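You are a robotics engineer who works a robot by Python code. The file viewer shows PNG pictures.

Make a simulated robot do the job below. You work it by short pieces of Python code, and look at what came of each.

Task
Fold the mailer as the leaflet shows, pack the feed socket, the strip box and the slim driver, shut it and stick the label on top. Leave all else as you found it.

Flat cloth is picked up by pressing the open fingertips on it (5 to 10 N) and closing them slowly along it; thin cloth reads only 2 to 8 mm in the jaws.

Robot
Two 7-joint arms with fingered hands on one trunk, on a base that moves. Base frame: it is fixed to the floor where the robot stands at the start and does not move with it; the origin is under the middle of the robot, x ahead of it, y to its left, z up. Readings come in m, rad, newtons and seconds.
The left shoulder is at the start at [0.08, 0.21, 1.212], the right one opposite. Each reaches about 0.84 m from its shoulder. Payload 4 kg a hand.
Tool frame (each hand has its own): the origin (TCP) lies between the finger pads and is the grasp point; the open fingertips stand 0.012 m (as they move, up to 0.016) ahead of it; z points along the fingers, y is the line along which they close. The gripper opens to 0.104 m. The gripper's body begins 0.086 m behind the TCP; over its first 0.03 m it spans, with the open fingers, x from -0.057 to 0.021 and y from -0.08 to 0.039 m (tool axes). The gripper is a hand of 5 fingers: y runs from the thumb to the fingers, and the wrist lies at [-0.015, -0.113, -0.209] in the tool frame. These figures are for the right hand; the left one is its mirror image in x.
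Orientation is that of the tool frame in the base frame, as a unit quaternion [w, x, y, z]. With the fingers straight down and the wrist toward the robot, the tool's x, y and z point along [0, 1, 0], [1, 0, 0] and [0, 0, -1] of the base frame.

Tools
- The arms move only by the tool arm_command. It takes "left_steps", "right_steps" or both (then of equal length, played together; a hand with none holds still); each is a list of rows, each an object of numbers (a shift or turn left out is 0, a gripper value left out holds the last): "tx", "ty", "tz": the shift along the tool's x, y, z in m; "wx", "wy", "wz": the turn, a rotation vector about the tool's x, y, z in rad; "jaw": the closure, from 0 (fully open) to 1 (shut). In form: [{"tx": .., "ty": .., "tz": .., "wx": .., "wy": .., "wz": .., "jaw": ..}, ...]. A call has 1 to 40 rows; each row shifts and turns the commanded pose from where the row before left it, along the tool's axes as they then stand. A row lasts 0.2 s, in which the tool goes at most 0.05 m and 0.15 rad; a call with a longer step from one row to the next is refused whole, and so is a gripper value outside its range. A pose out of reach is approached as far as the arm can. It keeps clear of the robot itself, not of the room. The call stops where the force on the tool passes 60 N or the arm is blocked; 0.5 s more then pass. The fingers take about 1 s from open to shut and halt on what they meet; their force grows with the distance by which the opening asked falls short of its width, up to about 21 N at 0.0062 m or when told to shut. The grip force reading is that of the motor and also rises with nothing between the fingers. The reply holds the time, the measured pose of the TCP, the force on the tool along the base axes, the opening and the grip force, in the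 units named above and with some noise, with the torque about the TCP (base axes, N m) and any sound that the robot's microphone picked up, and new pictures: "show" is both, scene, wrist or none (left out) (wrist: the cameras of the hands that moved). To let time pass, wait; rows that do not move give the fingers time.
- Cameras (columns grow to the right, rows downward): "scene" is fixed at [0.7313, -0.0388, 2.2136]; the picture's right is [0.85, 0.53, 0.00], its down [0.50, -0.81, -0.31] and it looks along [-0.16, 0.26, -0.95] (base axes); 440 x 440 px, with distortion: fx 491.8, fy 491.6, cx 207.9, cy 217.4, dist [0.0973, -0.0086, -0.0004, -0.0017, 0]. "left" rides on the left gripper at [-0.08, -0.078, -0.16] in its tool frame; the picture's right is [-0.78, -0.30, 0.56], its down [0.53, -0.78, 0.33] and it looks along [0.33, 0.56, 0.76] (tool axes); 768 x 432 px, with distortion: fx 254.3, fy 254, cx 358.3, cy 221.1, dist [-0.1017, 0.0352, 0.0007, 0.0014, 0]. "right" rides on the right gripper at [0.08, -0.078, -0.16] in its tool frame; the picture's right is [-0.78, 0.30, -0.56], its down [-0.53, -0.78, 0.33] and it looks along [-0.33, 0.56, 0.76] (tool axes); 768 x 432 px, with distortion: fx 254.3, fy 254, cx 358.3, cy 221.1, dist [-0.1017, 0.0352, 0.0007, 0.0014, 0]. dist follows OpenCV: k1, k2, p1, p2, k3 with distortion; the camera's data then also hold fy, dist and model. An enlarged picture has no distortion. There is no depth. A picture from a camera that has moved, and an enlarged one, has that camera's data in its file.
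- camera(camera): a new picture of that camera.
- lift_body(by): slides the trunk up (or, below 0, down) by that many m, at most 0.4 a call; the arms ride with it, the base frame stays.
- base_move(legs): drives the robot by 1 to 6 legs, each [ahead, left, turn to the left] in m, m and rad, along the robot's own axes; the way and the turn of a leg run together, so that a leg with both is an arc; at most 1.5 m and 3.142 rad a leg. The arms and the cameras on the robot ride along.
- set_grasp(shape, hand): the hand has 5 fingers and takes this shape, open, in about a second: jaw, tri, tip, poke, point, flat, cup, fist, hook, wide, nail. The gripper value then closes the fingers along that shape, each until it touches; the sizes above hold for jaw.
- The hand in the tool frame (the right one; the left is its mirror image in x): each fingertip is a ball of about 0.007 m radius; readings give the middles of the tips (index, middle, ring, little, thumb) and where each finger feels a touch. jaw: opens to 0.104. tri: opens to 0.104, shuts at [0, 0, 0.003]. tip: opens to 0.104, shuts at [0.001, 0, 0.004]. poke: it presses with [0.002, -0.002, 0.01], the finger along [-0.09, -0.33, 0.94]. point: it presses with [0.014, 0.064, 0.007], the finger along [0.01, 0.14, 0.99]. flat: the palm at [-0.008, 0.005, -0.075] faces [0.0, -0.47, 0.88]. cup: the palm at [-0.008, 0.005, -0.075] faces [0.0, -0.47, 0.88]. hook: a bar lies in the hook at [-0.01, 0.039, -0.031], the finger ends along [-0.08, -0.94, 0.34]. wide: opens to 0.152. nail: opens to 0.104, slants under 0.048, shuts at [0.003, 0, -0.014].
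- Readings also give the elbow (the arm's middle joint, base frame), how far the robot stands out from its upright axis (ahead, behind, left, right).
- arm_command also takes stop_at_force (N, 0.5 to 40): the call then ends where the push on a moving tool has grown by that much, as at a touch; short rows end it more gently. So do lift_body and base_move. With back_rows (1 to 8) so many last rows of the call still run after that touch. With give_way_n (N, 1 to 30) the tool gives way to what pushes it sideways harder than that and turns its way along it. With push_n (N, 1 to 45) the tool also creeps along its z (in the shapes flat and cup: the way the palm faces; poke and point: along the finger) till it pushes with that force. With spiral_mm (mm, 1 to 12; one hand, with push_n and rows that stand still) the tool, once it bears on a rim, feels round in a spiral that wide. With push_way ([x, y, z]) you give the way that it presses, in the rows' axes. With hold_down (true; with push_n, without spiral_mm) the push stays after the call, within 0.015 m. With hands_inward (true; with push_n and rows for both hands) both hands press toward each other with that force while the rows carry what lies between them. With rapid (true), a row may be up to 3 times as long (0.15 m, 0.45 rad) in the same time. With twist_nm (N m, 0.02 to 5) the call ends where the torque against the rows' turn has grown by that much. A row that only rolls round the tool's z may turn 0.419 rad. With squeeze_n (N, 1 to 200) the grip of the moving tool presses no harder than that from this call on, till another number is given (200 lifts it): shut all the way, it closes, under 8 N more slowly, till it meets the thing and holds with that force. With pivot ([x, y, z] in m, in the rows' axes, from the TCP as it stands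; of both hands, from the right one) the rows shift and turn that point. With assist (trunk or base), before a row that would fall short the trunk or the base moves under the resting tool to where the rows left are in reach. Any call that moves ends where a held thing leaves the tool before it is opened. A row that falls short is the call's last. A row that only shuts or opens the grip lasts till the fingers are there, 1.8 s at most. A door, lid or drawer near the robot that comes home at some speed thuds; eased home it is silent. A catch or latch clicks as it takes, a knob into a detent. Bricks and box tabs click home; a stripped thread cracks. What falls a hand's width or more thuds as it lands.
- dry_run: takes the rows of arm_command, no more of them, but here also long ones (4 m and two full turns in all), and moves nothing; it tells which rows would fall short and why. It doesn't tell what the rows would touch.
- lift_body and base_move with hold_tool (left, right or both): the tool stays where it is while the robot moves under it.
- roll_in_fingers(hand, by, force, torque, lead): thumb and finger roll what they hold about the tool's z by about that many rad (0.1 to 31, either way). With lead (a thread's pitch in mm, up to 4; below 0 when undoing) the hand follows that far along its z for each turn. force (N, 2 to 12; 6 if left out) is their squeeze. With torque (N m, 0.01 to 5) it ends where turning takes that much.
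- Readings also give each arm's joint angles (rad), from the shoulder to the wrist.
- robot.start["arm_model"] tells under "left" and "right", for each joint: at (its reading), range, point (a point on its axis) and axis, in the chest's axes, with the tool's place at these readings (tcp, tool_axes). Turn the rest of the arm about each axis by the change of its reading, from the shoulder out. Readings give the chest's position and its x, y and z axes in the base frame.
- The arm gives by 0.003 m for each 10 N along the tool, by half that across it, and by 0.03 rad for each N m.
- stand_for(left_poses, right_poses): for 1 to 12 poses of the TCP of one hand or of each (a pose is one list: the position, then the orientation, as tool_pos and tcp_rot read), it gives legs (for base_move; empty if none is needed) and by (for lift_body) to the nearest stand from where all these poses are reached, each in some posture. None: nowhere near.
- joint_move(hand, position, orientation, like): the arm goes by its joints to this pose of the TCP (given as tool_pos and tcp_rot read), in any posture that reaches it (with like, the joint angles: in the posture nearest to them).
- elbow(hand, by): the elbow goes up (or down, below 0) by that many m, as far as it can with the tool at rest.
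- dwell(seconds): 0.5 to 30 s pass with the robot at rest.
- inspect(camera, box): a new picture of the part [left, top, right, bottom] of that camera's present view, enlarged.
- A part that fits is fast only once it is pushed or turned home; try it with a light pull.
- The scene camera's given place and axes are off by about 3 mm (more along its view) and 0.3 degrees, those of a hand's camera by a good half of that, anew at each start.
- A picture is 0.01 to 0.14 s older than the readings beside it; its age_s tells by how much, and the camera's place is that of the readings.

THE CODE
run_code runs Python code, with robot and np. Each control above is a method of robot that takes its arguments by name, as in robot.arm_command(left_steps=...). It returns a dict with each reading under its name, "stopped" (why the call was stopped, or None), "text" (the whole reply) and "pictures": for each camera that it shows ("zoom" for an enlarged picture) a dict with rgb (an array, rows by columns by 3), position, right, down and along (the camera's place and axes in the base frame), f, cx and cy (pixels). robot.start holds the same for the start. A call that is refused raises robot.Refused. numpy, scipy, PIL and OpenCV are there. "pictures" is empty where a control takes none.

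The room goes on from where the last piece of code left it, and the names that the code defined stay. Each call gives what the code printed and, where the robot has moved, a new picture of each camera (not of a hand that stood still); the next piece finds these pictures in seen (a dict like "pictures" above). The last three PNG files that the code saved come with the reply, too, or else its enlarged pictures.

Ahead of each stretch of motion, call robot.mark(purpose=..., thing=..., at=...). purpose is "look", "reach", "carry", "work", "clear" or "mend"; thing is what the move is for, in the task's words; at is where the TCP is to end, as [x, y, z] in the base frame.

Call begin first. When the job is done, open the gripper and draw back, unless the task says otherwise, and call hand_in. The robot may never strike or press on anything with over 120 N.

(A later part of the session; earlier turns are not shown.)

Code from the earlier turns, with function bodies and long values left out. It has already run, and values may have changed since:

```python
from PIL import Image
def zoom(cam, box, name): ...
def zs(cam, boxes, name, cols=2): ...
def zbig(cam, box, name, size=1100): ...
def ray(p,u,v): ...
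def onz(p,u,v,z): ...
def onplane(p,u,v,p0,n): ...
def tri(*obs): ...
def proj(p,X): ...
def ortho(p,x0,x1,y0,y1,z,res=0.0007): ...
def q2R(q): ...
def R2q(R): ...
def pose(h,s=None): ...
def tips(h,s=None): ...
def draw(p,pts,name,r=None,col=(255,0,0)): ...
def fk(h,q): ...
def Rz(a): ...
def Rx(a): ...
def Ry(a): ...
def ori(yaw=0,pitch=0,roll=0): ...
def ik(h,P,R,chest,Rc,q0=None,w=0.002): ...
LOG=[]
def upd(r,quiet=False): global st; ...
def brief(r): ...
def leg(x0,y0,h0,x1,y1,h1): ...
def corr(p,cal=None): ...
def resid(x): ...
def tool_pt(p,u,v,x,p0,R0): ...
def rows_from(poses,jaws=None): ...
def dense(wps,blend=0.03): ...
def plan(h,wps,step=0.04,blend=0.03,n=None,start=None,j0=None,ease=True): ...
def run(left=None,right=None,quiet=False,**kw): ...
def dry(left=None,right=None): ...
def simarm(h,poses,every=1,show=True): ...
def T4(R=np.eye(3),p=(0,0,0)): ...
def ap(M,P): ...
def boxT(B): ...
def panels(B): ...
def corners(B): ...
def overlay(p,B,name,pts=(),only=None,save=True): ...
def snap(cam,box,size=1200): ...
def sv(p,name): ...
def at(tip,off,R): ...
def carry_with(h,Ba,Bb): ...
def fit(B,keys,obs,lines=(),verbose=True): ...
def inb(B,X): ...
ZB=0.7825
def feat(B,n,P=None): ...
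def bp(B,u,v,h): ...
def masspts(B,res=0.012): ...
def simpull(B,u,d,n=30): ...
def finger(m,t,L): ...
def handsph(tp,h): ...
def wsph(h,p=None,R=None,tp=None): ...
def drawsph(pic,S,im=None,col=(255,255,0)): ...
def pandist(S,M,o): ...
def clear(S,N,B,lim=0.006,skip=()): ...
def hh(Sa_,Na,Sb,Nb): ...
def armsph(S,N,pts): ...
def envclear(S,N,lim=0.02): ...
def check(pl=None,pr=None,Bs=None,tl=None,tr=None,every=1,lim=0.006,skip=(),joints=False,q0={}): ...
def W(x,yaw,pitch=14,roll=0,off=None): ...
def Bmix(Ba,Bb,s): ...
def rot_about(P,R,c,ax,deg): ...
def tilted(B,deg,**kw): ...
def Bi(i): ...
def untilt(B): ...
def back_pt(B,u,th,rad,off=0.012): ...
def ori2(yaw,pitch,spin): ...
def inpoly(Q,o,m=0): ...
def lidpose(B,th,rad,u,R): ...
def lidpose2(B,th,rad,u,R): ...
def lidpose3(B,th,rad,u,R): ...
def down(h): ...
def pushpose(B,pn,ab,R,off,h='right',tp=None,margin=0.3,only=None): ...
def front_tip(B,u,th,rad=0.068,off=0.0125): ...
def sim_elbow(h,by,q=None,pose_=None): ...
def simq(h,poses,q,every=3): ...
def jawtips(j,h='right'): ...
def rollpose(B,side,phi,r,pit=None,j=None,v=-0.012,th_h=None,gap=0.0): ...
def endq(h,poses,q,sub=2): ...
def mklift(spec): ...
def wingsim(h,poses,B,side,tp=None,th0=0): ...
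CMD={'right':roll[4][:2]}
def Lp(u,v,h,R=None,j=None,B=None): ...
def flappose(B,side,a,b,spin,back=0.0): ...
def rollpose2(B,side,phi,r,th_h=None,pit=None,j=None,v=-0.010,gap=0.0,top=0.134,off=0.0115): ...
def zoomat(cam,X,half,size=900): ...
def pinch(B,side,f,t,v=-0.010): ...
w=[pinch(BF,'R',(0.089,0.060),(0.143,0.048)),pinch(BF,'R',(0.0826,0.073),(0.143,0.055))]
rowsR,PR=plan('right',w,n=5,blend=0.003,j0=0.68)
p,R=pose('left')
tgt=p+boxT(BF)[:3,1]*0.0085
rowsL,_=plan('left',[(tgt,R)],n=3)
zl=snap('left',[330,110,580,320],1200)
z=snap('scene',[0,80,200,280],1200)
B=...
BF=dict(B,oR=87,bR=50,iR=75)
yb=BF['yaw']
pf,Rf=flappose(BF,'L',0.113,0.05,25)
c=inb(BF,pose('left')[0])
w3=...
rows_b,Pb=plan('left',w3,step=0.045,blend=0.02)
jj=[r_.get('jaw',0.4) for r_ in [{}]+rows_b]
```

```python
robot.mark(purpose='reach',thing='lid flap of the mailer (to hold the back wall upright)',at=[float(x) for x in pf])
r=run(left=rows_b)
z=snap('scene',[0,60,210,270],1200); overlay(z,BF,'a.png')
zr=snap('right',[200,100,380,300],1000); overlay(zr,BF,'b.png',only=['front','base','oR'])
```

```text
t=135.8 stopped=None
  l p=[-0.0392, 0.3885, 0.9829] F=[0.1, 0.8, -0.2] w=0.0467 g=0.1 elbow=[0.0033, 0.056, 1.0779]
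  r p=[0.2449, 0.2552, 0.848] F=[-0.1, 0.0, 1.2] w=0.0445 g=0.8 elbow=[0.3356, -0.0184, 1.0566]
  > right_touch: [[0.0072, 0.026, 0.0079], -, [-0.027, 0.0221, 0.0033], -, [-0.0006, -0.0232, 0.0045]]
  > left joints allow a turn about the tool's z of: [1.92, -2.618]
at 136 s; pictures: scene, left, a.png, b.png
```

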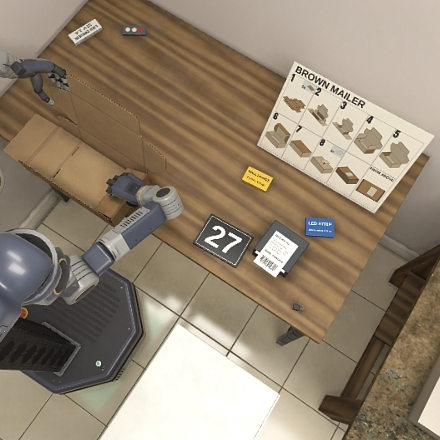

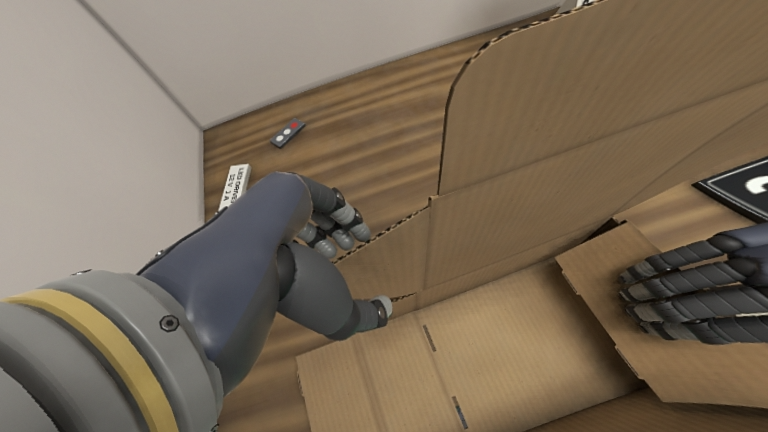

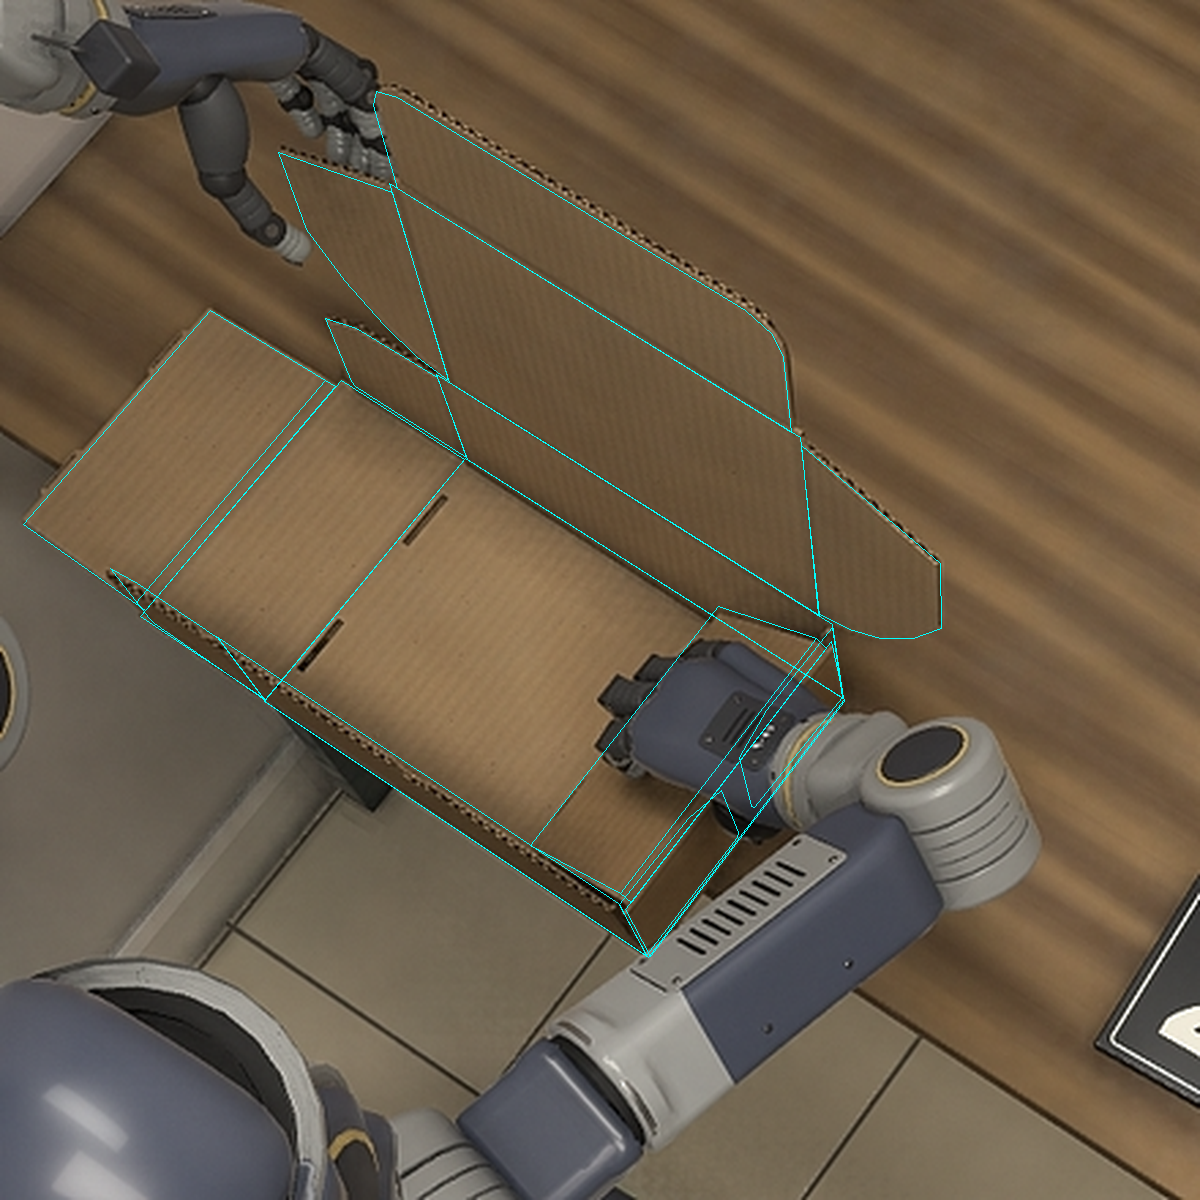

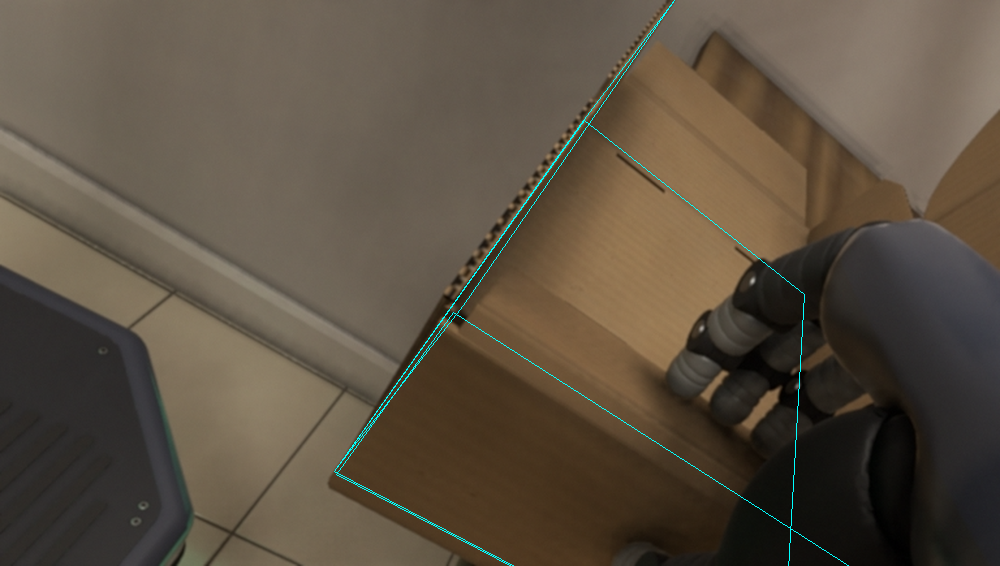

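```python
p,R=pose('left'); c=bp(BF,0,0.0884,0); ax=boxT(BF)[:3,0]
arc=[rot_about(p,R,c,ax,d) for d in (3.5,7.5)]
rowsL,PL=plan('left',arc,step=0.012,blend=0.003)
rowsL=[{'jaw':1.0}]+rowsL
robot.mark(purpose='work',thing='back wall of the mailer (hold upright)',at=[float(x) for x in arc[-1][0]])
r=run(left=rowsL,squeeze_n=8)
z=snap('scene',[0,60,210,270],1200); overlay(z,dict(BF,back=91,front=90),'a.png')
zl=snap('left',[300,190,768,432],1400); overlay(zl,dict(BF,back=91,front=90),'b.png',only=['base','back','lid','eBL'])
print(inb(BF,tips('right')).round(4))
```

```text
t=139.1 stopped=None
  l p=[-0.0407, 0.3605, 0.9836] F=[-1.3, -0.8, 1.2] w=0.0001 g=7.8 elbow=[-0.0068, 0.005, 1.0623]
  r p=[0.2448, 0.2551, 0.8481] F=[-0.3, -0.1, 0.3] w=0.0445 g=0.4 elbow=[0.3356, -0.0184, 1.0566]
  > left_touch: [[-0.0053, -0.0003, 0.0056], [0.0102, -0.0006, 0.0028], [0.0264, 0.0001, 0.001], -, [-0.0003, -0.0033, 0.004]]
  > right_touch: [[0.0066, 0.026, 0.0079], -, [-0.0264, 0.0224, 0.0038], -, [-0.0009, -0.0234, 0.0055]]
  > left joints allow a turn about the tool's z of: [2.967, -3.491]
[[ 0.0873 -0.0203  0.0695]
 [ 0.0865 -0.0017  0.0703]
 [ 0.0906  0.0145  0.0733]
 [ 0.0921  0.0304  0.0848]
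 [ 0.1457 -0.0107  0.0545]]
at 139 s; pictures: scene, left, a.png, b.png
```

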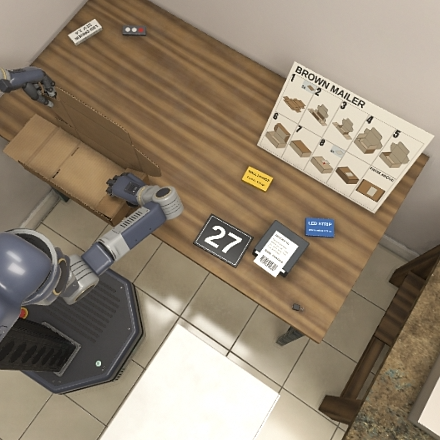

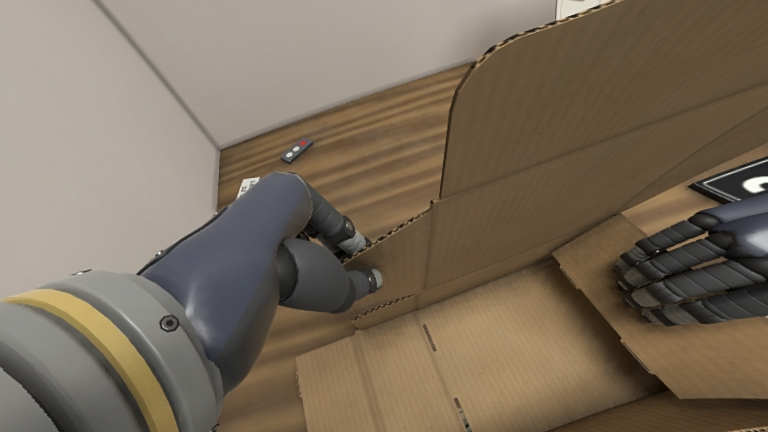

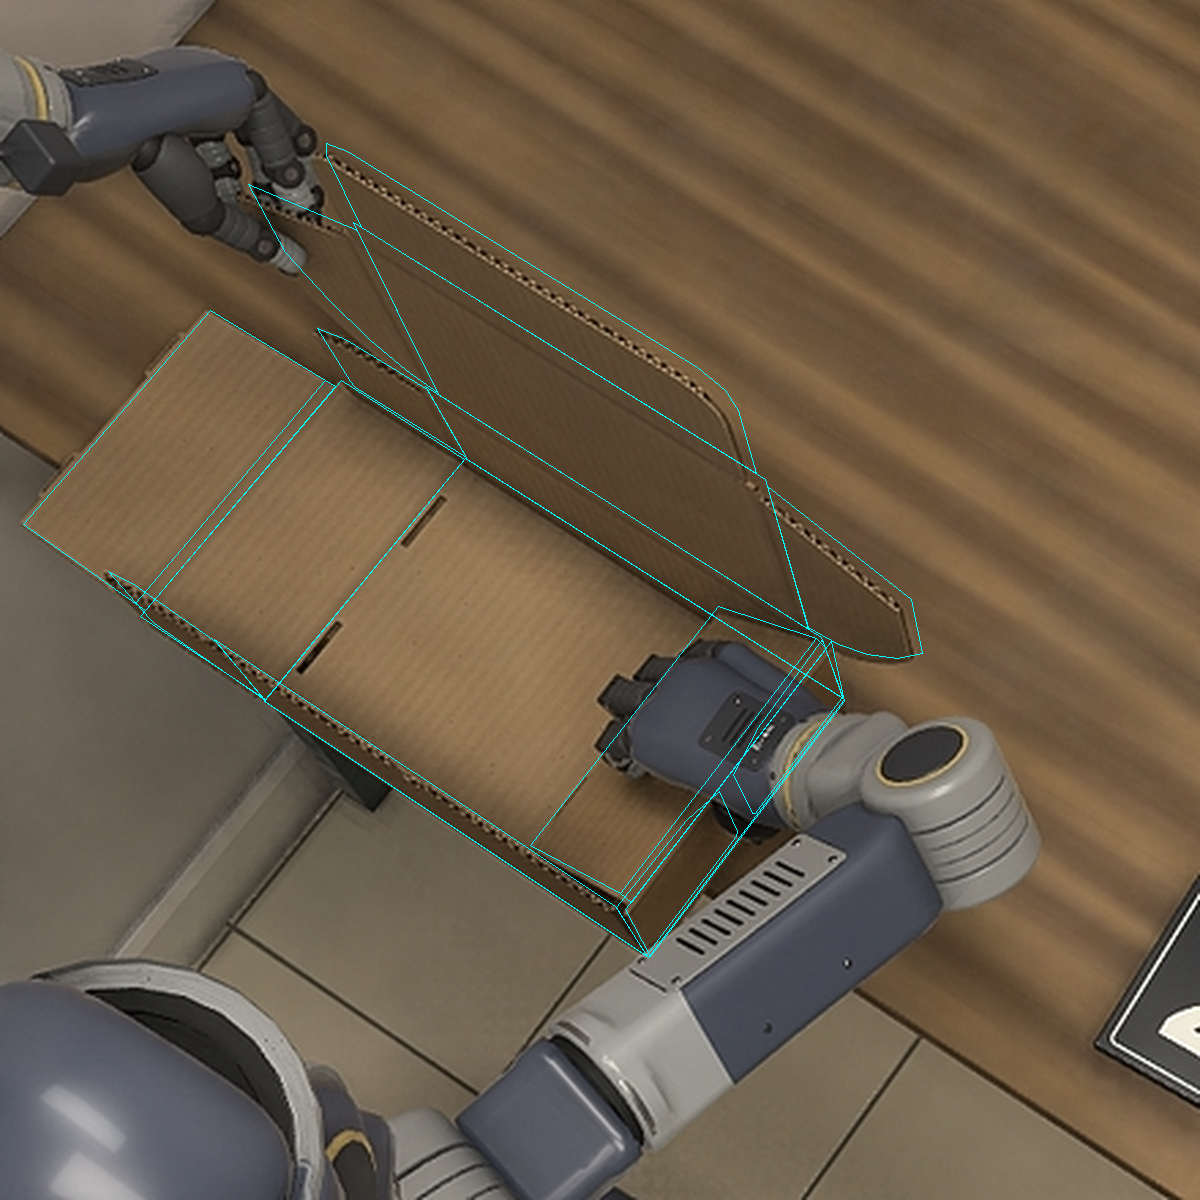

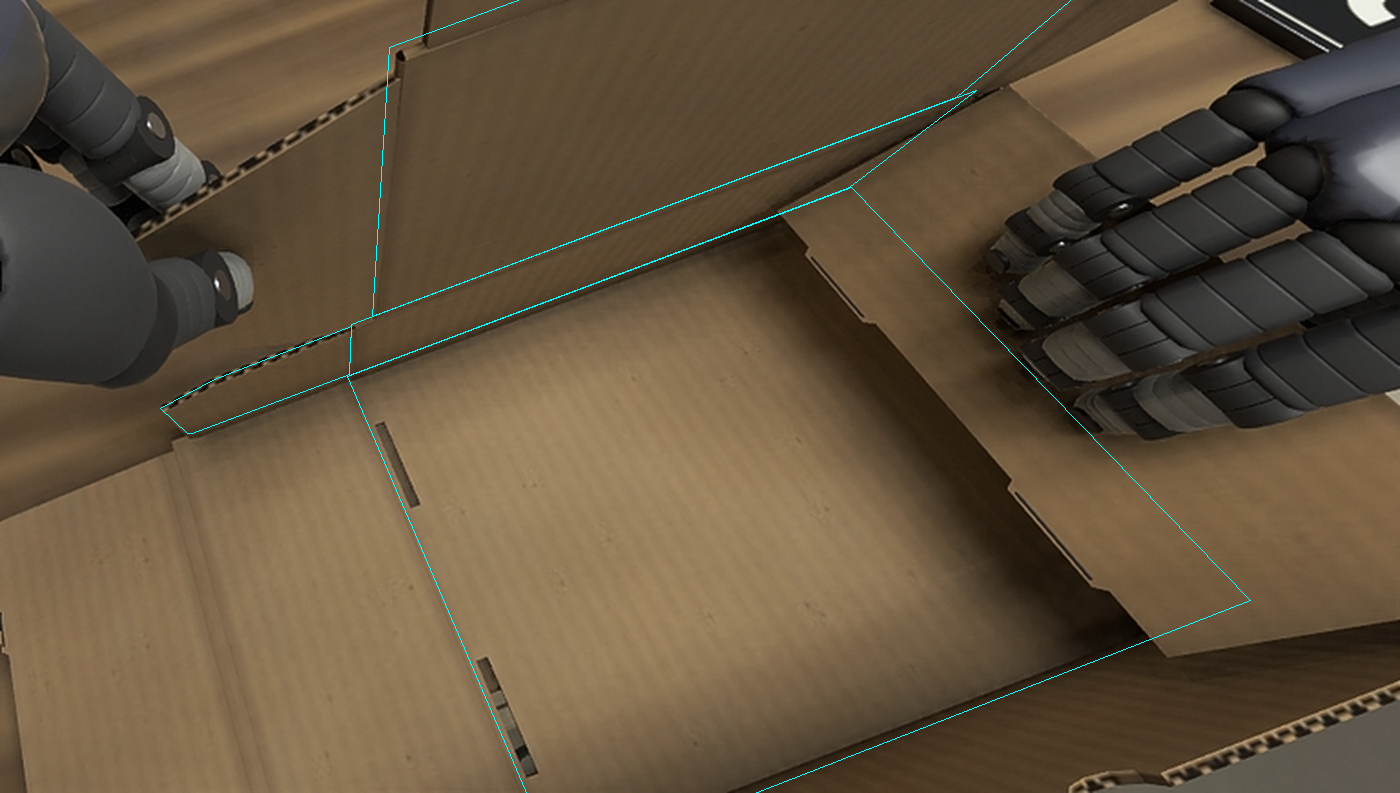

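```python
w=[pinch(BF,'R',(0.091,0.057),(0.143,0.047)),pinch(BF,'R',(0.101,0.047),(0.1425,0.041)),pinch(BF,'R',(0.112,0.042),(0.142,0.038))]
pfin=bp(BF,0.1285,-0.010,0.042); w.append((pfin,w[-1][1],0.92))
rowsR,PR=plan('right',w,step=0.007,blend=0.003)
print([round(x['jaw'],2) for x in rowsR])
robot.mark(purpose='work',thing='right side wall of the mailer (click the tabs home)',at=[float(x) for x in pfin])
r=run(right=rowsR+[{'jaw':1.0},{}],squeeze_n=200,stop_at_force=14); CMD['right']=w[-1][:2]
print(r['text'][:200],[k for k in r if 'sound' in k or 'hear' in k])
print(inb(BF,tips('right')).round(4))
z=snap('scene',[0,60,210,270],1200); overlay(z,dict(BF,back=91,front=90,oR=90,bR=90,iR=90),'a.png')
zl=snap('left',[300,190,768,432],1400); sv(zl,'b.png')
```

```text
[0.54, 0.56, 0.58, 0.6, 0.62, 0.64, 0.68, 0.72, 0.8, 0.88, 0.92]
t=142.2 stopped=None
  l p=[-0.0407, 0.3603, 0.9836] F=[-3.0, 1.7, 0.0] w=0.0001 g=8.7 elbow=[-0.0068, 0.005, 1.0623]
  r p=[0.2575, 0.2572, 0.8281] F=[6.4, -0.7, 10.2] w=0.0157 g=21.1 elbow=[0.3407, -0.0294, 1.0553]
  > left_mean force: [-2.75, 0.56, 0.25]
  > left_touch: [[-0.007, -0.0004, 0.0045], [0.0098, -0.0011, 0.0036], [0.0273, -0.0004, 0.0011], -, [-0.0002, -0.0032, 0.0029]]
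  > right_mean force: [6.64, -1.18, 8.75]
  > right_touch: [[0.0071, 0.0076, 0.0024], [-0.0114, 0.0059, 0.0009], [-0.0268, 0.0056, 0.0005], -, [-0.0004, -0.0035, 0.0014]]
  > right joints allow a turn about the tool's z of: [4.363, -1.745]
clock: 142.2
left_tool_pos: [-0.0407, 0.3603, 0.9836]
left_tcp_rot: [0.215, 0.018, 0.976, 0.001]
left_wrist_force: [-3.0, 1.7, 0.0]
left_mean force: [-2.75, 0.56, 0.25]
left_wrist_torque: [0.03, 0.0,  []
[[ 0.1188 -0.0161  0.0453]
 [ 0.1175  0.0018  0.0454]
 [ 0.1175  0.0188  0.0459]
 [ 0.1181  0.0317  0.0594]
 [ 0.1369 -0.0088  0.044 ]]
at 142 s; pictures: scene, right, a.png, b.png
```

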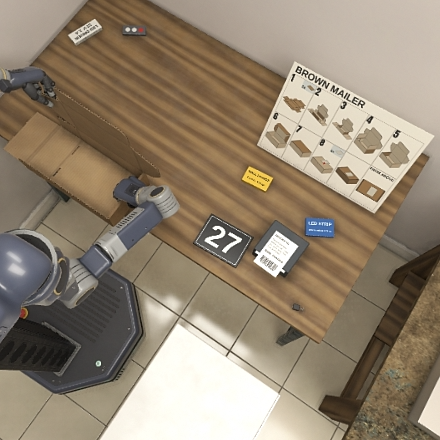

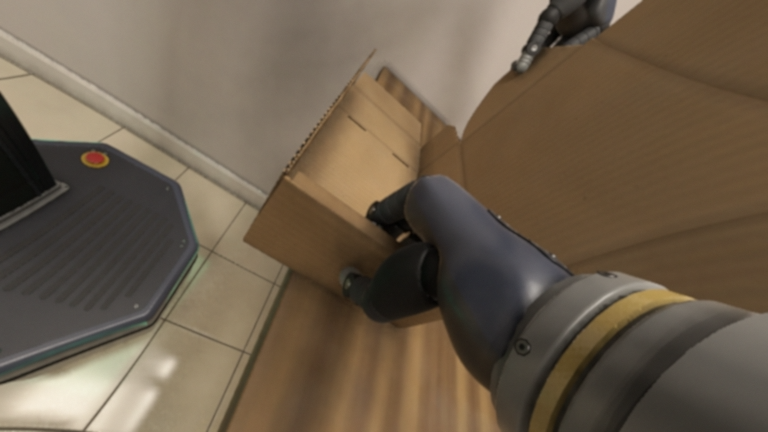

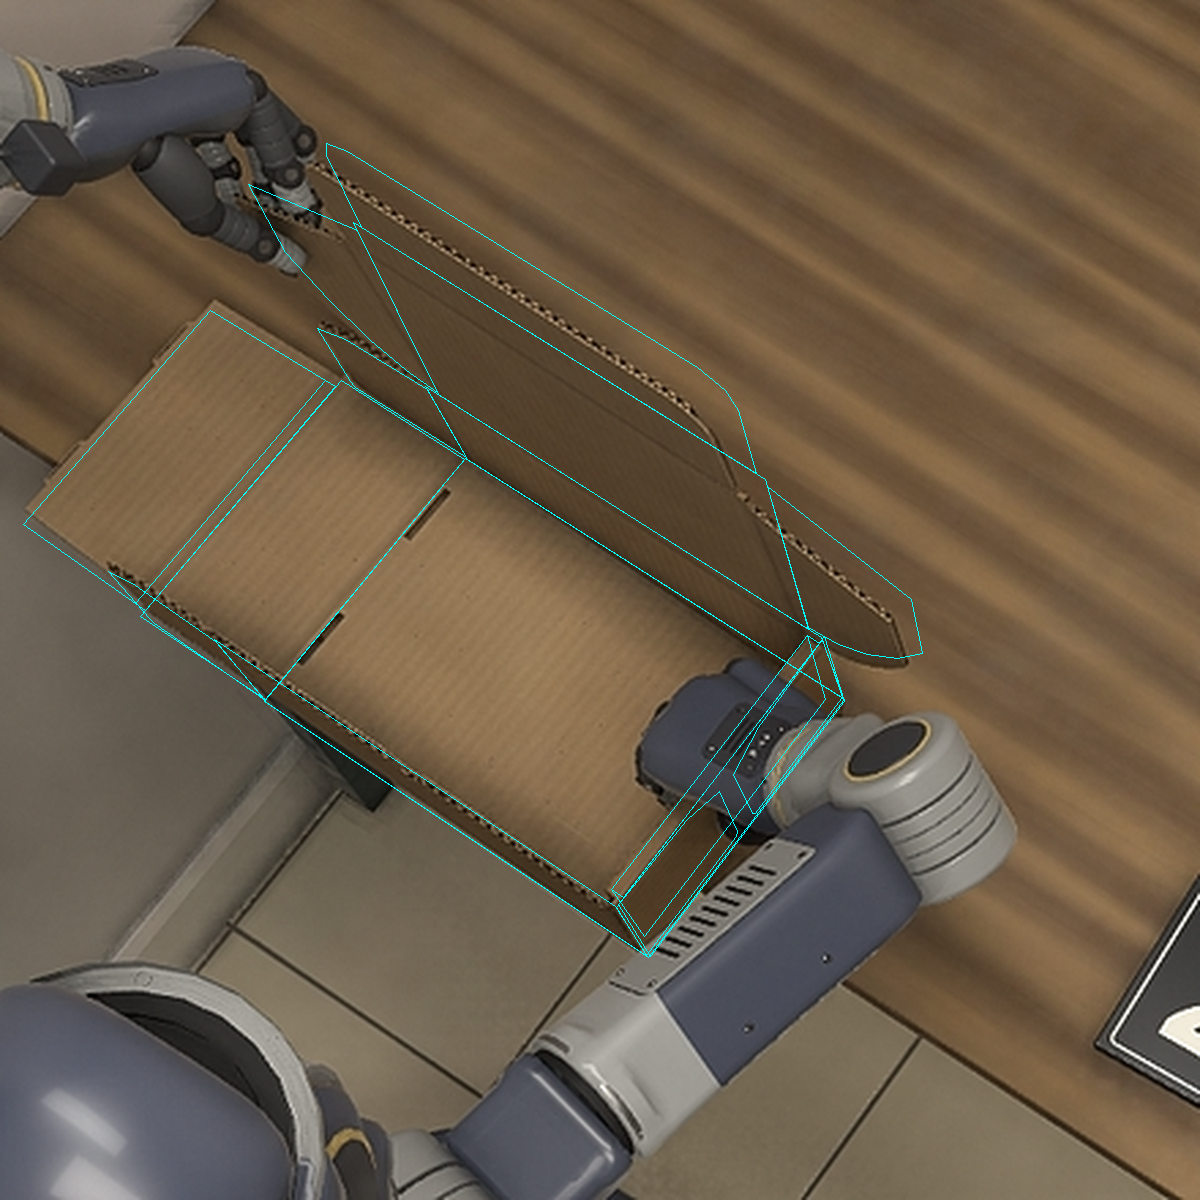

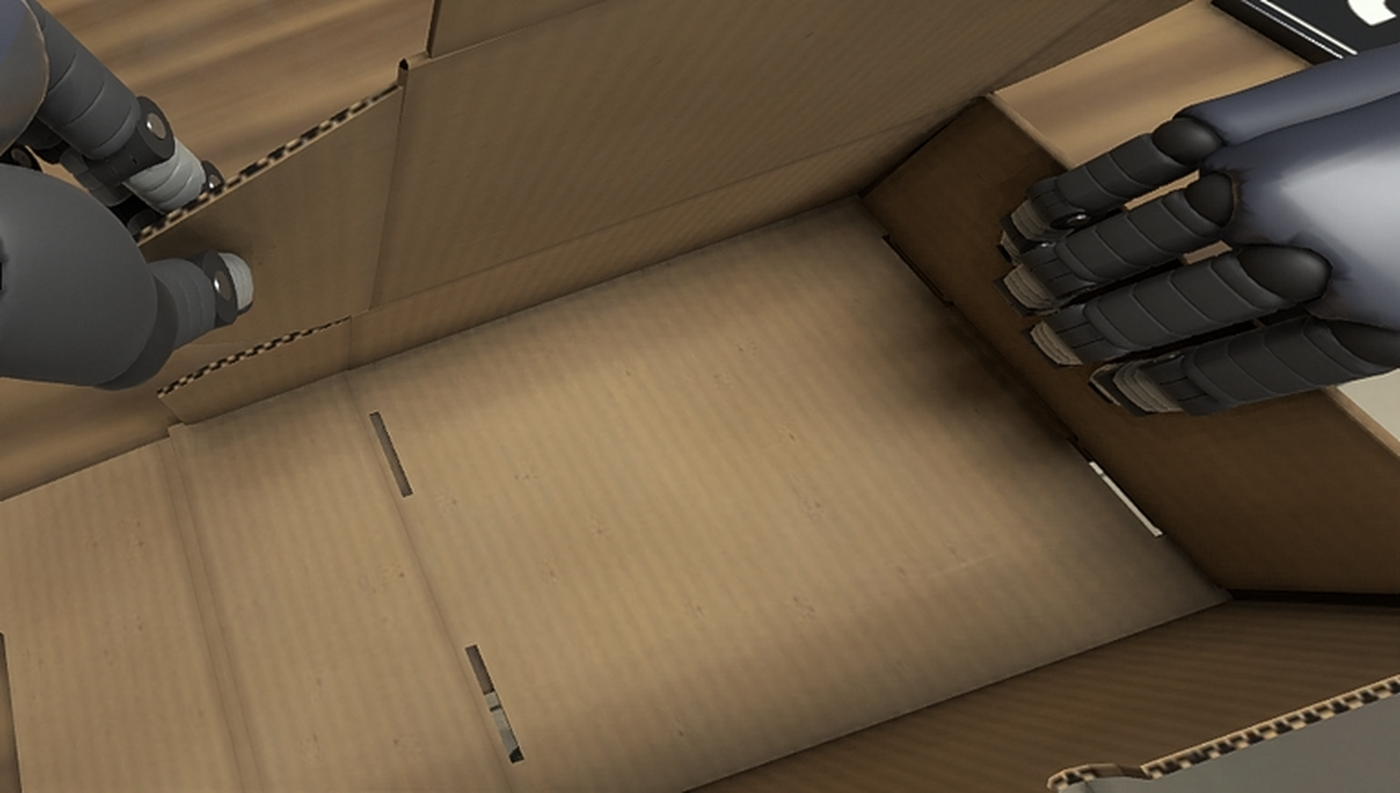

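```python
print(r['text']); print(list(r.keys()))
za=zoomat('left',bp(BF,0.126,-0.046,0.0),22,1100); sv(za,'a.png')
zb=zoomat('left',bp(BF,0.126,0.05,0.0),20,1100); sv(zb,'b.png')
zr=snap('right',[225,130,345,270],1000); sv(zr,'c.png')
```

```text
clock: 142.2
left_tool_pos: [-0.0407, 0.3603, 0.9836]
left_tcp_rot: [0.215, 0.018, 0.976, 0.001]
left_wrist_force: [-3.0, 1.7, 0.0]
left_mean force: [-2.75, 0.56, 0.25]
left_wrist_torque: [0.03, 0.0, -0.01]
left_gripper_width: 0.0001
left_gripper_force: 8.7
left_shape: jaw
left_fingertips: [[-0.0059, 0.0038, 0.0057], [0.0111, 0.0054, 0.0031], [0.027, 0.004, 0.0002], [0.0432, 0.0009, -0.0138], [0.0001, -0.0089, 0.0046]]
left_touch: [[-0.007, -0.0004, 0.0045], [0.0098, -0.0011, 0.0036], [0.0273, -0.0004, 0.0011], -, [-0.0002, -0.0032, 0.0029]]
left_joint angles: [-0.412, 0.295, 0.855, 1.676, 0.415, -1.438, -0.332]
left_elbow: [-0.0068, 0.005, 1.0623]
right_tool_pos: [0.2575, 0.2572, 0.8281]
right_tcp_rot: [-0.048, -0.692, 0.719, 0.051]
right_wrist_force: [6.4, -0.7, 10.2]
right_mean force: [6.64, -1.18, 8.75]
right_wrist_torque: [-0.04, -0.04, -0.03]
right_gripper_width: 0.0157
right_gripper_force: 21.1
right_shape: jaw
right_fingertips: [[0.0069, 0.0108, 0.0018], [-0.011, 0.0122, 0.0019], [-0.028, 0.0124, 0.0015], [-0.0409, 0.0137, -0.0119], [-0.0005, -0.0073, 0.0006]]
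right_touch: [[0.0071, 0.0076, 0.0024], [-0.0114, 0.0059, 0.0009], [-0.0268, 0.0056, 0.0005], -, [-0.0004, -0.0035, 0.0014]]
right_joint angles: [-0.452, 0.178, 0.681, 1.248, 0.66, -1.548, -1.81]
right_elbow: [0.3407, -0.0294, 1.0553]
right joints allow a turn about the tool's z of: [4.363, -1.745]
trunk travel left (down, up): [-0.727, 0.113]
robot x, y, heading: [0.1593, -0.1353, 1.582]
stands out: [0.55, 0.27, 0.36, 0.3]
chest position: [0.1586, -0.1358, 1.3527]
chest axes: [[-0.0078, 1.0, -0.0012], [-1.0, -0.0078, 0.0002], [0.0002, 0.0012, 1.0]]
['stopped', 'text', 'clock', 'left_tool_pos', 'left_tcp_rot', 'left_wrist_force', 'left_mean force', 'left_wrist_torque', 'left_gripper_width', 'left_gripper_force', 'left_shape', 'left_fingertips', 'left_touch', 'left_joint angles', 'left_elbow', 'right_tool_pos', 'right_tcp_rot', 'right_wrist_force', 'right_mean force', 'right_wrist_torque', 'right_gripper_width', 'right_gripper_force', 'right_shape', 'right_fingertips', 'right_touch', 'right_joint angles', 'right_elbow', "right joints allow a turn about the tool's z of", 'trunk travel left (down, up)', 'robot x, y, heading', 'stands out', 'chest position', 'chest axes', 'pictures']
at 142 s; pictures: a.png, b.png, c.png
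```

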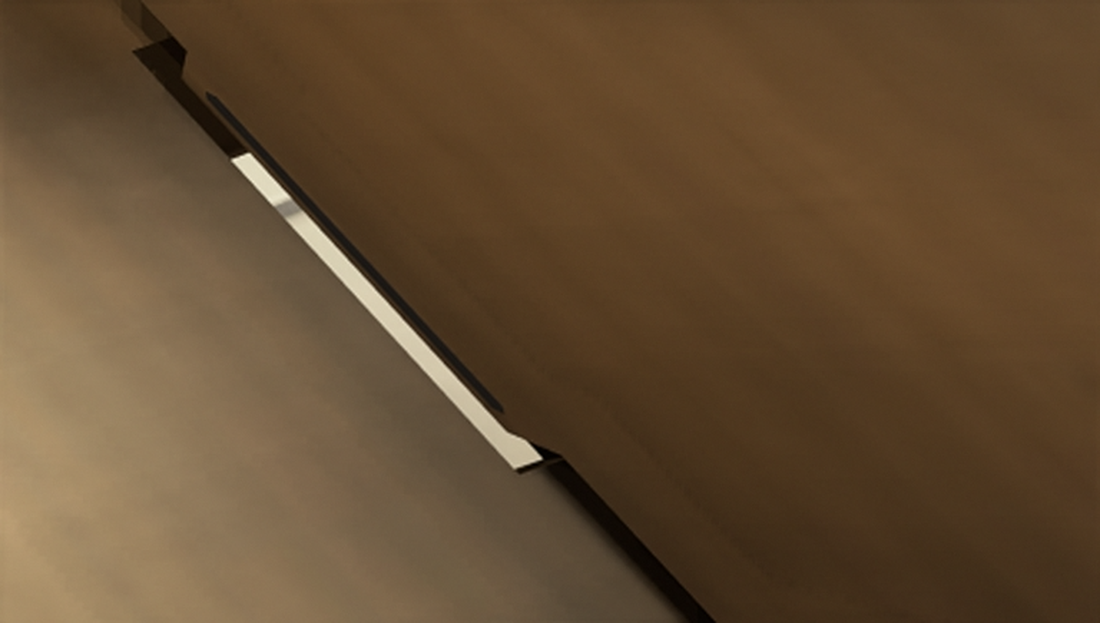

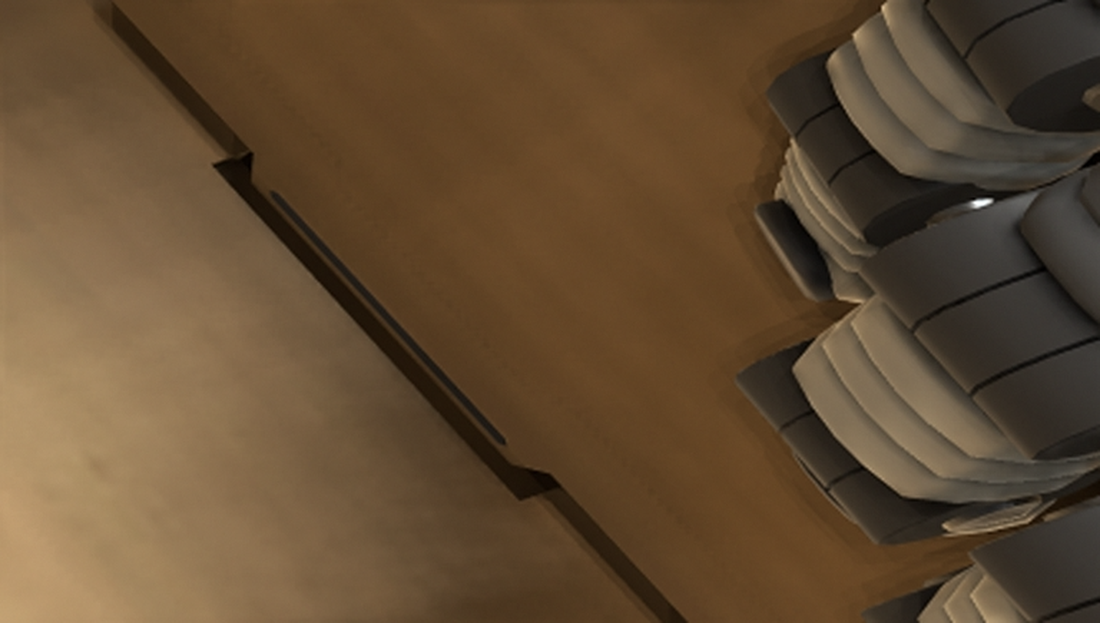

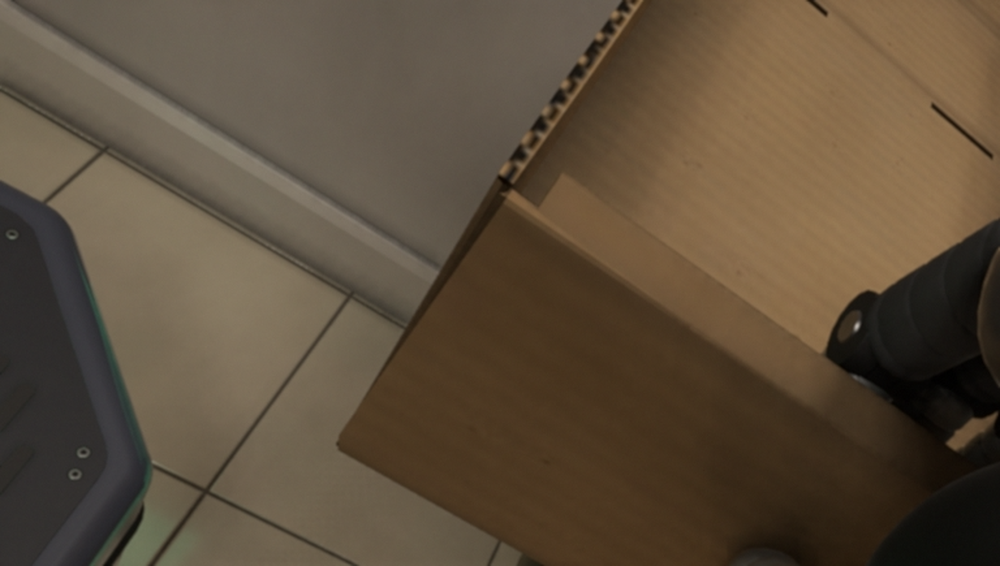

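```python
B=fit(dict(BF,oR=90,bR=90,iR=90,front=90,back=91,lid=3),['x','y','yaw','back','front','lid'],[(z,'slotLfar',427,514),(z,'slotLnear',322,639),(z,'LtipFar',215,300),(z,'LtipNear',27,511),(z,'flapR.m',890,618),(z,'earBL.m',322,324),(z,'earFL.m',110,566),(z,'frontR.m',612,905),(zl,'slotLfar',391,454),(zl,'slotLnear',494,703),(zl,'earBL.m',158,394),(zl,'hingeL',370,309),(zr,'frontR.m',505,180)])
ca,cb=corr(za),corr(zb)
print('cam',inb(B,ca['position']))
for c,pts in((ca,dict(slot_in_far=(133,50),slot_in_near=(517,470),slot_end=(562,457),tab_far=(182,77),tab_near=(507,432),root_far=(187,50),root_near=(562,457),rod_a=(210,96),rod_b=(500,408),edge=(700,605),shade=(680,615))),(cb,dict(slot_in_far=(212,164),slot_in_near=(520,498),tab_far=(250,180),tab_near=(512,463),root_far=(252,153),root_near=(550,474),rod_a=(275,194),rod_b=(502,440)))):
    for k,uv in pts.items():
        X=inb(B,onz(c,*uv,ZB)); Y=inb(B,onplane(c,*uv,bp(B,0.1247,0,0),boxT(B)[:3,0])); print(k,X.round(4),Y.round(4))
print(inb(B,tips('right')).round(4))
```

```text
{'x': 0.1264, 'y': 0.2733, 'yaw': -2.5179, 'back': 92.1219, 'front': 89.7277, 'lid': 2.518} res mm [ 1.1 -0.2  0.5 -0.   0.9  1.2  0.2  1.6  1.9  0.9  0.  -1.9 -0.8 -1.2 -0.8 -0.1 -0.1  0.2  0.9 -0.1 -1.   0.7 -1.   0.7  0.4 -0.3]
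cam [-0.1662  0.0025  0.3787]
slot_in_far [ 0.1248 -0.0302  0.    ] [ 0.1247 -0.0302  0.0001]
slot_in_near [ 0.1243 -0.066   0.    ] [ 0.1247 -0.0661 -0.0005]
slot_end [ 0.1283 -0.0662  0.    ] [ 0.1247 -0.0654  0.0046]
tab_far [ 0.1265 -0.0333  0.    ] [ 0.1247 -0.0331  0.0024]
tab_near [ 0.1261 -0.0635  0.    ] [ 0.1247 -0.0632  0.0018]
root_far [ 0.1288 -0.0316  0.    ] [ 0.1247 -0.0311  0.0053]
root_near [ 0.1283 -0.0662  0.    ] [ 0.1247 -0.0654  0.0046]
rod_a [ 0.1273 -0.0353  0.    ] [ 0.1247 -0.0349  0.0034]
rod_b [ 0.1272 -0.0619  0.    ] [ 0.1247 -0.0614  0.0032]
edge [ 0.1282 -0.0777  0.    ] [ 0.1247 -0.0768  0.0046]
shade [ 0.1262 -0.0779  0.    ] [ 0.1247 -0.0775  0.002 ]
slot_in_far [0.1255 0.0616 0.    ] [0.1247 0.0614 0.0011]
slot_in_near [0.1253 0.0258 0.    ] [0.1247 0.0257 0.0008]
tab_far [0.1274 0.059  0.    ] [0.1247 0.0585 0.0035]
tab_near [0.1272 0.0287 0.    ] [0.1247 0.0284 0.0032]
root_far [0.1295 0.0613 0.    ] [0.1247 0.0603 0.0062]
root_near [0.1292 0.0268 0.    ] [0.1247 0.0264 0.0058]
rod_a [0.1283 0.0571 0.    ] [0.1247 0.0564 0.0046]
rod_b [0.128  0.0307 0.    ] [0.1247 0.0304 0.0043]
[[ 0.1208 -0.0173  0.0453]
 [ 0.1193  0.0006  0.0454]
 [ 0.1191  0.0176  0.0459]
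 [ 0.1196  0.0304  0.0594]
 [ 0.1389 -0.0098  0.044 ]]
at 142 s; pictures: none, as the robot has not moved
```

```python
BF=dict(B)
Xn=bp(B,0.13,-0.085,0.087); Xf=bp(B,0.13,0.085,0.087)
a1=zoomat('scene',Xn,7,700); a2=zoomat('scene',Xf,7,700)
b1=zoomat('right',Xn,12,900); c2_=zoomat('left',Xf,12,900)
Image.fromarray(np.hstack([a1['rgb'],a2['rgb']])).save('a.png'); sv(b1,'b.png'); sv(c2_,'c.png')
```

```text
at 142 s; pictures: a.png, b.png, c.png
```

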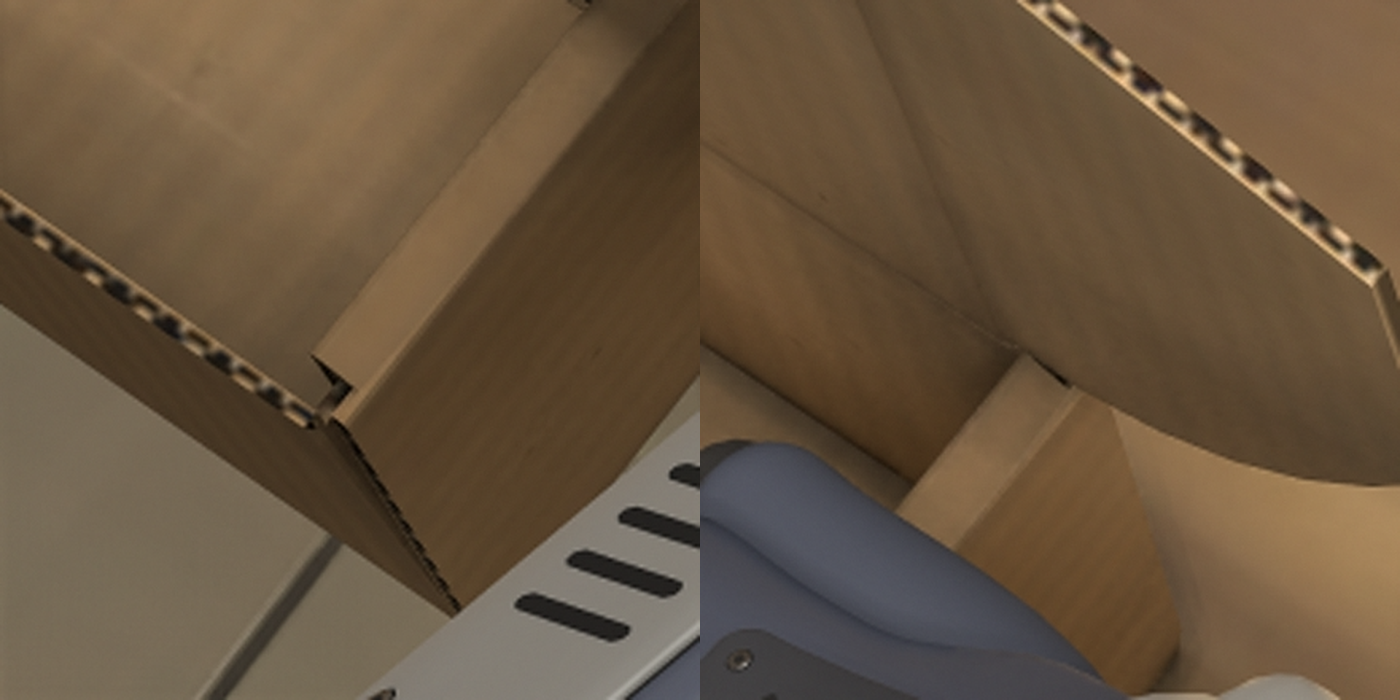

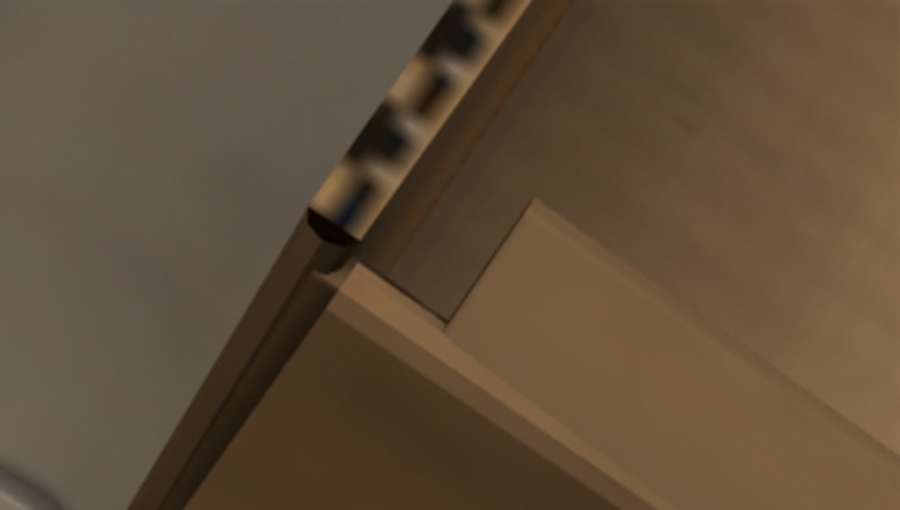

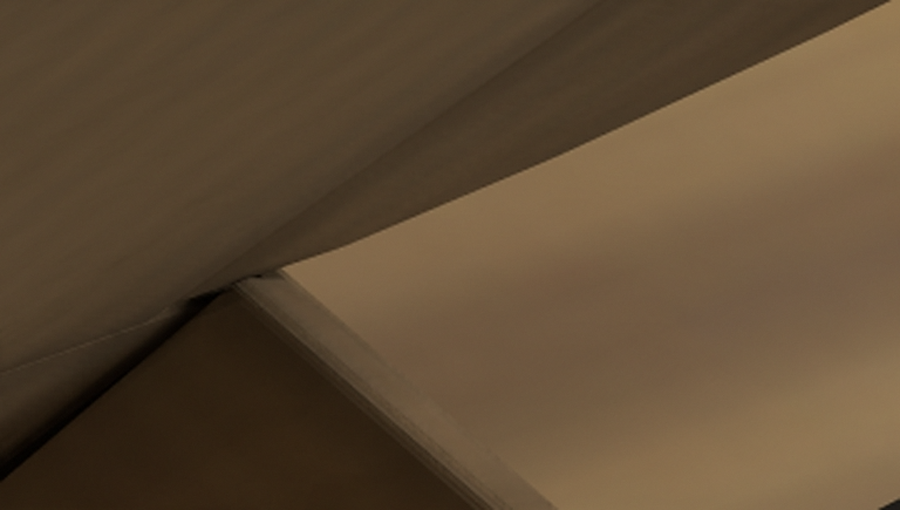

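```python
allk=set()
for l in LOG: allk|=set(l.keys())
print(allk)
import re
for i,l in enumerate(LOG):
    for ln in l.get('text','').split('\n'):
        if re.search('sound|click|heard|thud|micro',ln): print(i,ln)
print(len(LOG))
A2,C2,A1,B1=corr(a2),corr(c2_),corr(a1),corr(b1)
print(inb(B,tri((A2,326,352),(C2,234,285))[0]), inb(B,tri((A1,314,354),(B1,534,198))[0]), inb(B,tri((A1,352,387),(B1,447,322))[0]), inb(B,tri((A1,316,418),(B1,360,240))[0]))
```

```text
{'left_wrist_torque', 'left_shape', 'right_wrist_force', 'right_tool_pos', 'right_touch', 'left_tool_pos', 'right_wrist_torque', 'chest position', 'stopped in row 8 (right hand)', "left joints allow a turn about the tool's z of", 'right_gripper_force', 'left_gripper_width', 'left_tcp_rot', 'right_joint angles', 'clock', 'left_still pressing with', 'stands out', 'left_elbow', 'left_fingertips', 'right_fingertips', "right joints allow a turn about the tool's z of", 'right_tcp_rot', 'left_joint angles', 'chest axes', 'left_gripper_force', 'text', 'right_elbow', 'right_mean force', 'left_mean force', 'left_wrist_force', 'right_shape', 'robot x, y, heading', 'right_gripper_width', 'left_touch', 'stopped', 'trunk travel left (down, up)'}
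54
[0.1271 0.0812 0.0911] [ 0.1244 -0.0851  0.0872] [ 0.129  -0.0851  0.0827] [ 0.1275 -0.0902  0.0821]
at 142 s; pictures: none, as the robot has not moved
```

```python
T=boxT(B)
def sect(c,uv,X0):
    "line of sight in the (u,h) section: offset from X0 across the ray, and the ray's elevation"
    o,d=ray(c,*uv); o=inb(B,o); d=T[:3,:3].T@d; d2=np.array([d[0],d[2]]); d2/=np.linalg.norm(d2); n=np.array([-d2[1],d2[0]])
    return n, n@np.array([o[0],o[2]]), np.degrees(np.arctan2(-d2[1],-d2[0]))
def isect(a,b): return np.linalg.solve(np.array([a[0],b[0]]),[a[1],b[1]]).round(4)
Li=sect(C2,(400,425),None); Lo=sect(C2,(555,508),None); Li2=sect(C2,(478,508),None)
Ri=sect(B1,(534,198),None); Rb=sect(B1,(447,322),None); Rs=sect(B1,(330,305),None); Rs2=sect(B1,(360,262),None)
Si=sect(A1,(314,354),None); Sb=sect(A1,(352,387),None); Ss=sect(A1,(345,425),None)
for n,s in dict(Li=Li,Li2=Li2,Lo=Lo,Ri=Ri,Rb=Rb,Rs2=Rs2,Rs=Rs,Si=Si,Sb=Sb,Ss=Ss).items(): print(n,'off %.4f elev %.1f'%(s[1],s[2]))
print('i corner',isect(Li,Ri),isect(Li,Si),'outer',isect(Lo,Rs),isect(Lo,Ss),isect(Lo,Rb),isect(Lo,Sb))
```

```text
Li off 0.1542 elev 135.6
Li2 off 0.1535 elev 135.5
Lo off 0.1565 elev 135.9
Ri off 0.0240 elev 44.2
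Rb off 0.0367 elev 46.6
Rs2 off 0.0367 elev 46.6
Rs off 0.0410 elev 47.4
Si off 0.0869 elev 69.9
Sb off 0.0933 elev 70.1
Ss off 0.0956 elev 70.2
i corner [0.1278 0.0907] [0.1263 0.0921] outer [0.1354 0.0867] [0.1335 0.0886] [0.1339 0.0881] [0.1318 0.0902]
at 142 s; pictures: none, as the robot has not moved
```

```python
p,R=pose('right'); d=R.T@np.array([0.003,0,-0.012])
rows=[dict(tx=float(d[0]*f),ty=float(d[1]*f),tz=float(d[2]*f)) for f in (0.25,0.25,0.25,0.25)]+[{},{}]
r=run(right=rows,stop_at_force=26)
print([l for l in r['text'].split('\n') if not re.match('left_|right_|chest|trunk|robot x|stands|clock',l)])
print(inb(BF,tips('right')).round(4))
za2=zoomat('left',bp(BF,0.126,-0.046,0.0),22,1100); sv(za2,'a.png')
c2_=zoomat('left',bp(B,0.13,0.085,0.087),12,900); sv(c2_,'b.png')
```

```text
t=143.5 stopped=None
  l p=[-0.0401, 0.3609, 0.9839] F=[-1.7, 0.7, 0.6] w=0.0001 g=7.8 elbow=[-0.0042, 0.0048, 1.0632]
  r p=[0.2599, 0.2576, 0.8235] F=[4.0, -2.9, 24.3] w=0.0161 g=20.8 elbow=[0.3389, -0.0255, 1.0539]
  > left_mean force: [-2.18, 0.54, 0.33]
  > left_touch: [[-0.0057, -0.0001, 0.0054], [0.0094, -0.0014, 0.0033], [0.0271, -0.0007, 0.0008], -, [0.0004, -0.0034, 0.0034]]
  > right_mean force: [5.02, -2.21, 24.34]
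  > right_touch: [[0.0068, 0.0078, 0.0026], [-0.0114, 0.008, 0.0009], [-0.027, 0.0073, -0.0008], [-0.0418, 0.0099, -0.0132], [0.0007, -0.0007, -0.0005]]
  > right joints allow a turn about the tool's z of: [4.363, -1.571]
["right joints allow a turn about the tool's z of: [4.363, -1.571]"]
[[ 0.1217 -0.017   0.0389]
 [ 0.1213  0.0011  0.0411]
 [ 0.1214  0.0172  0.0426]
 [ 0.1218  0.0307  0.0552]
 [ 0.1399 -0.0104  0.0412]]
at 144 s; pictures: scene, right, a.png, b.png
```

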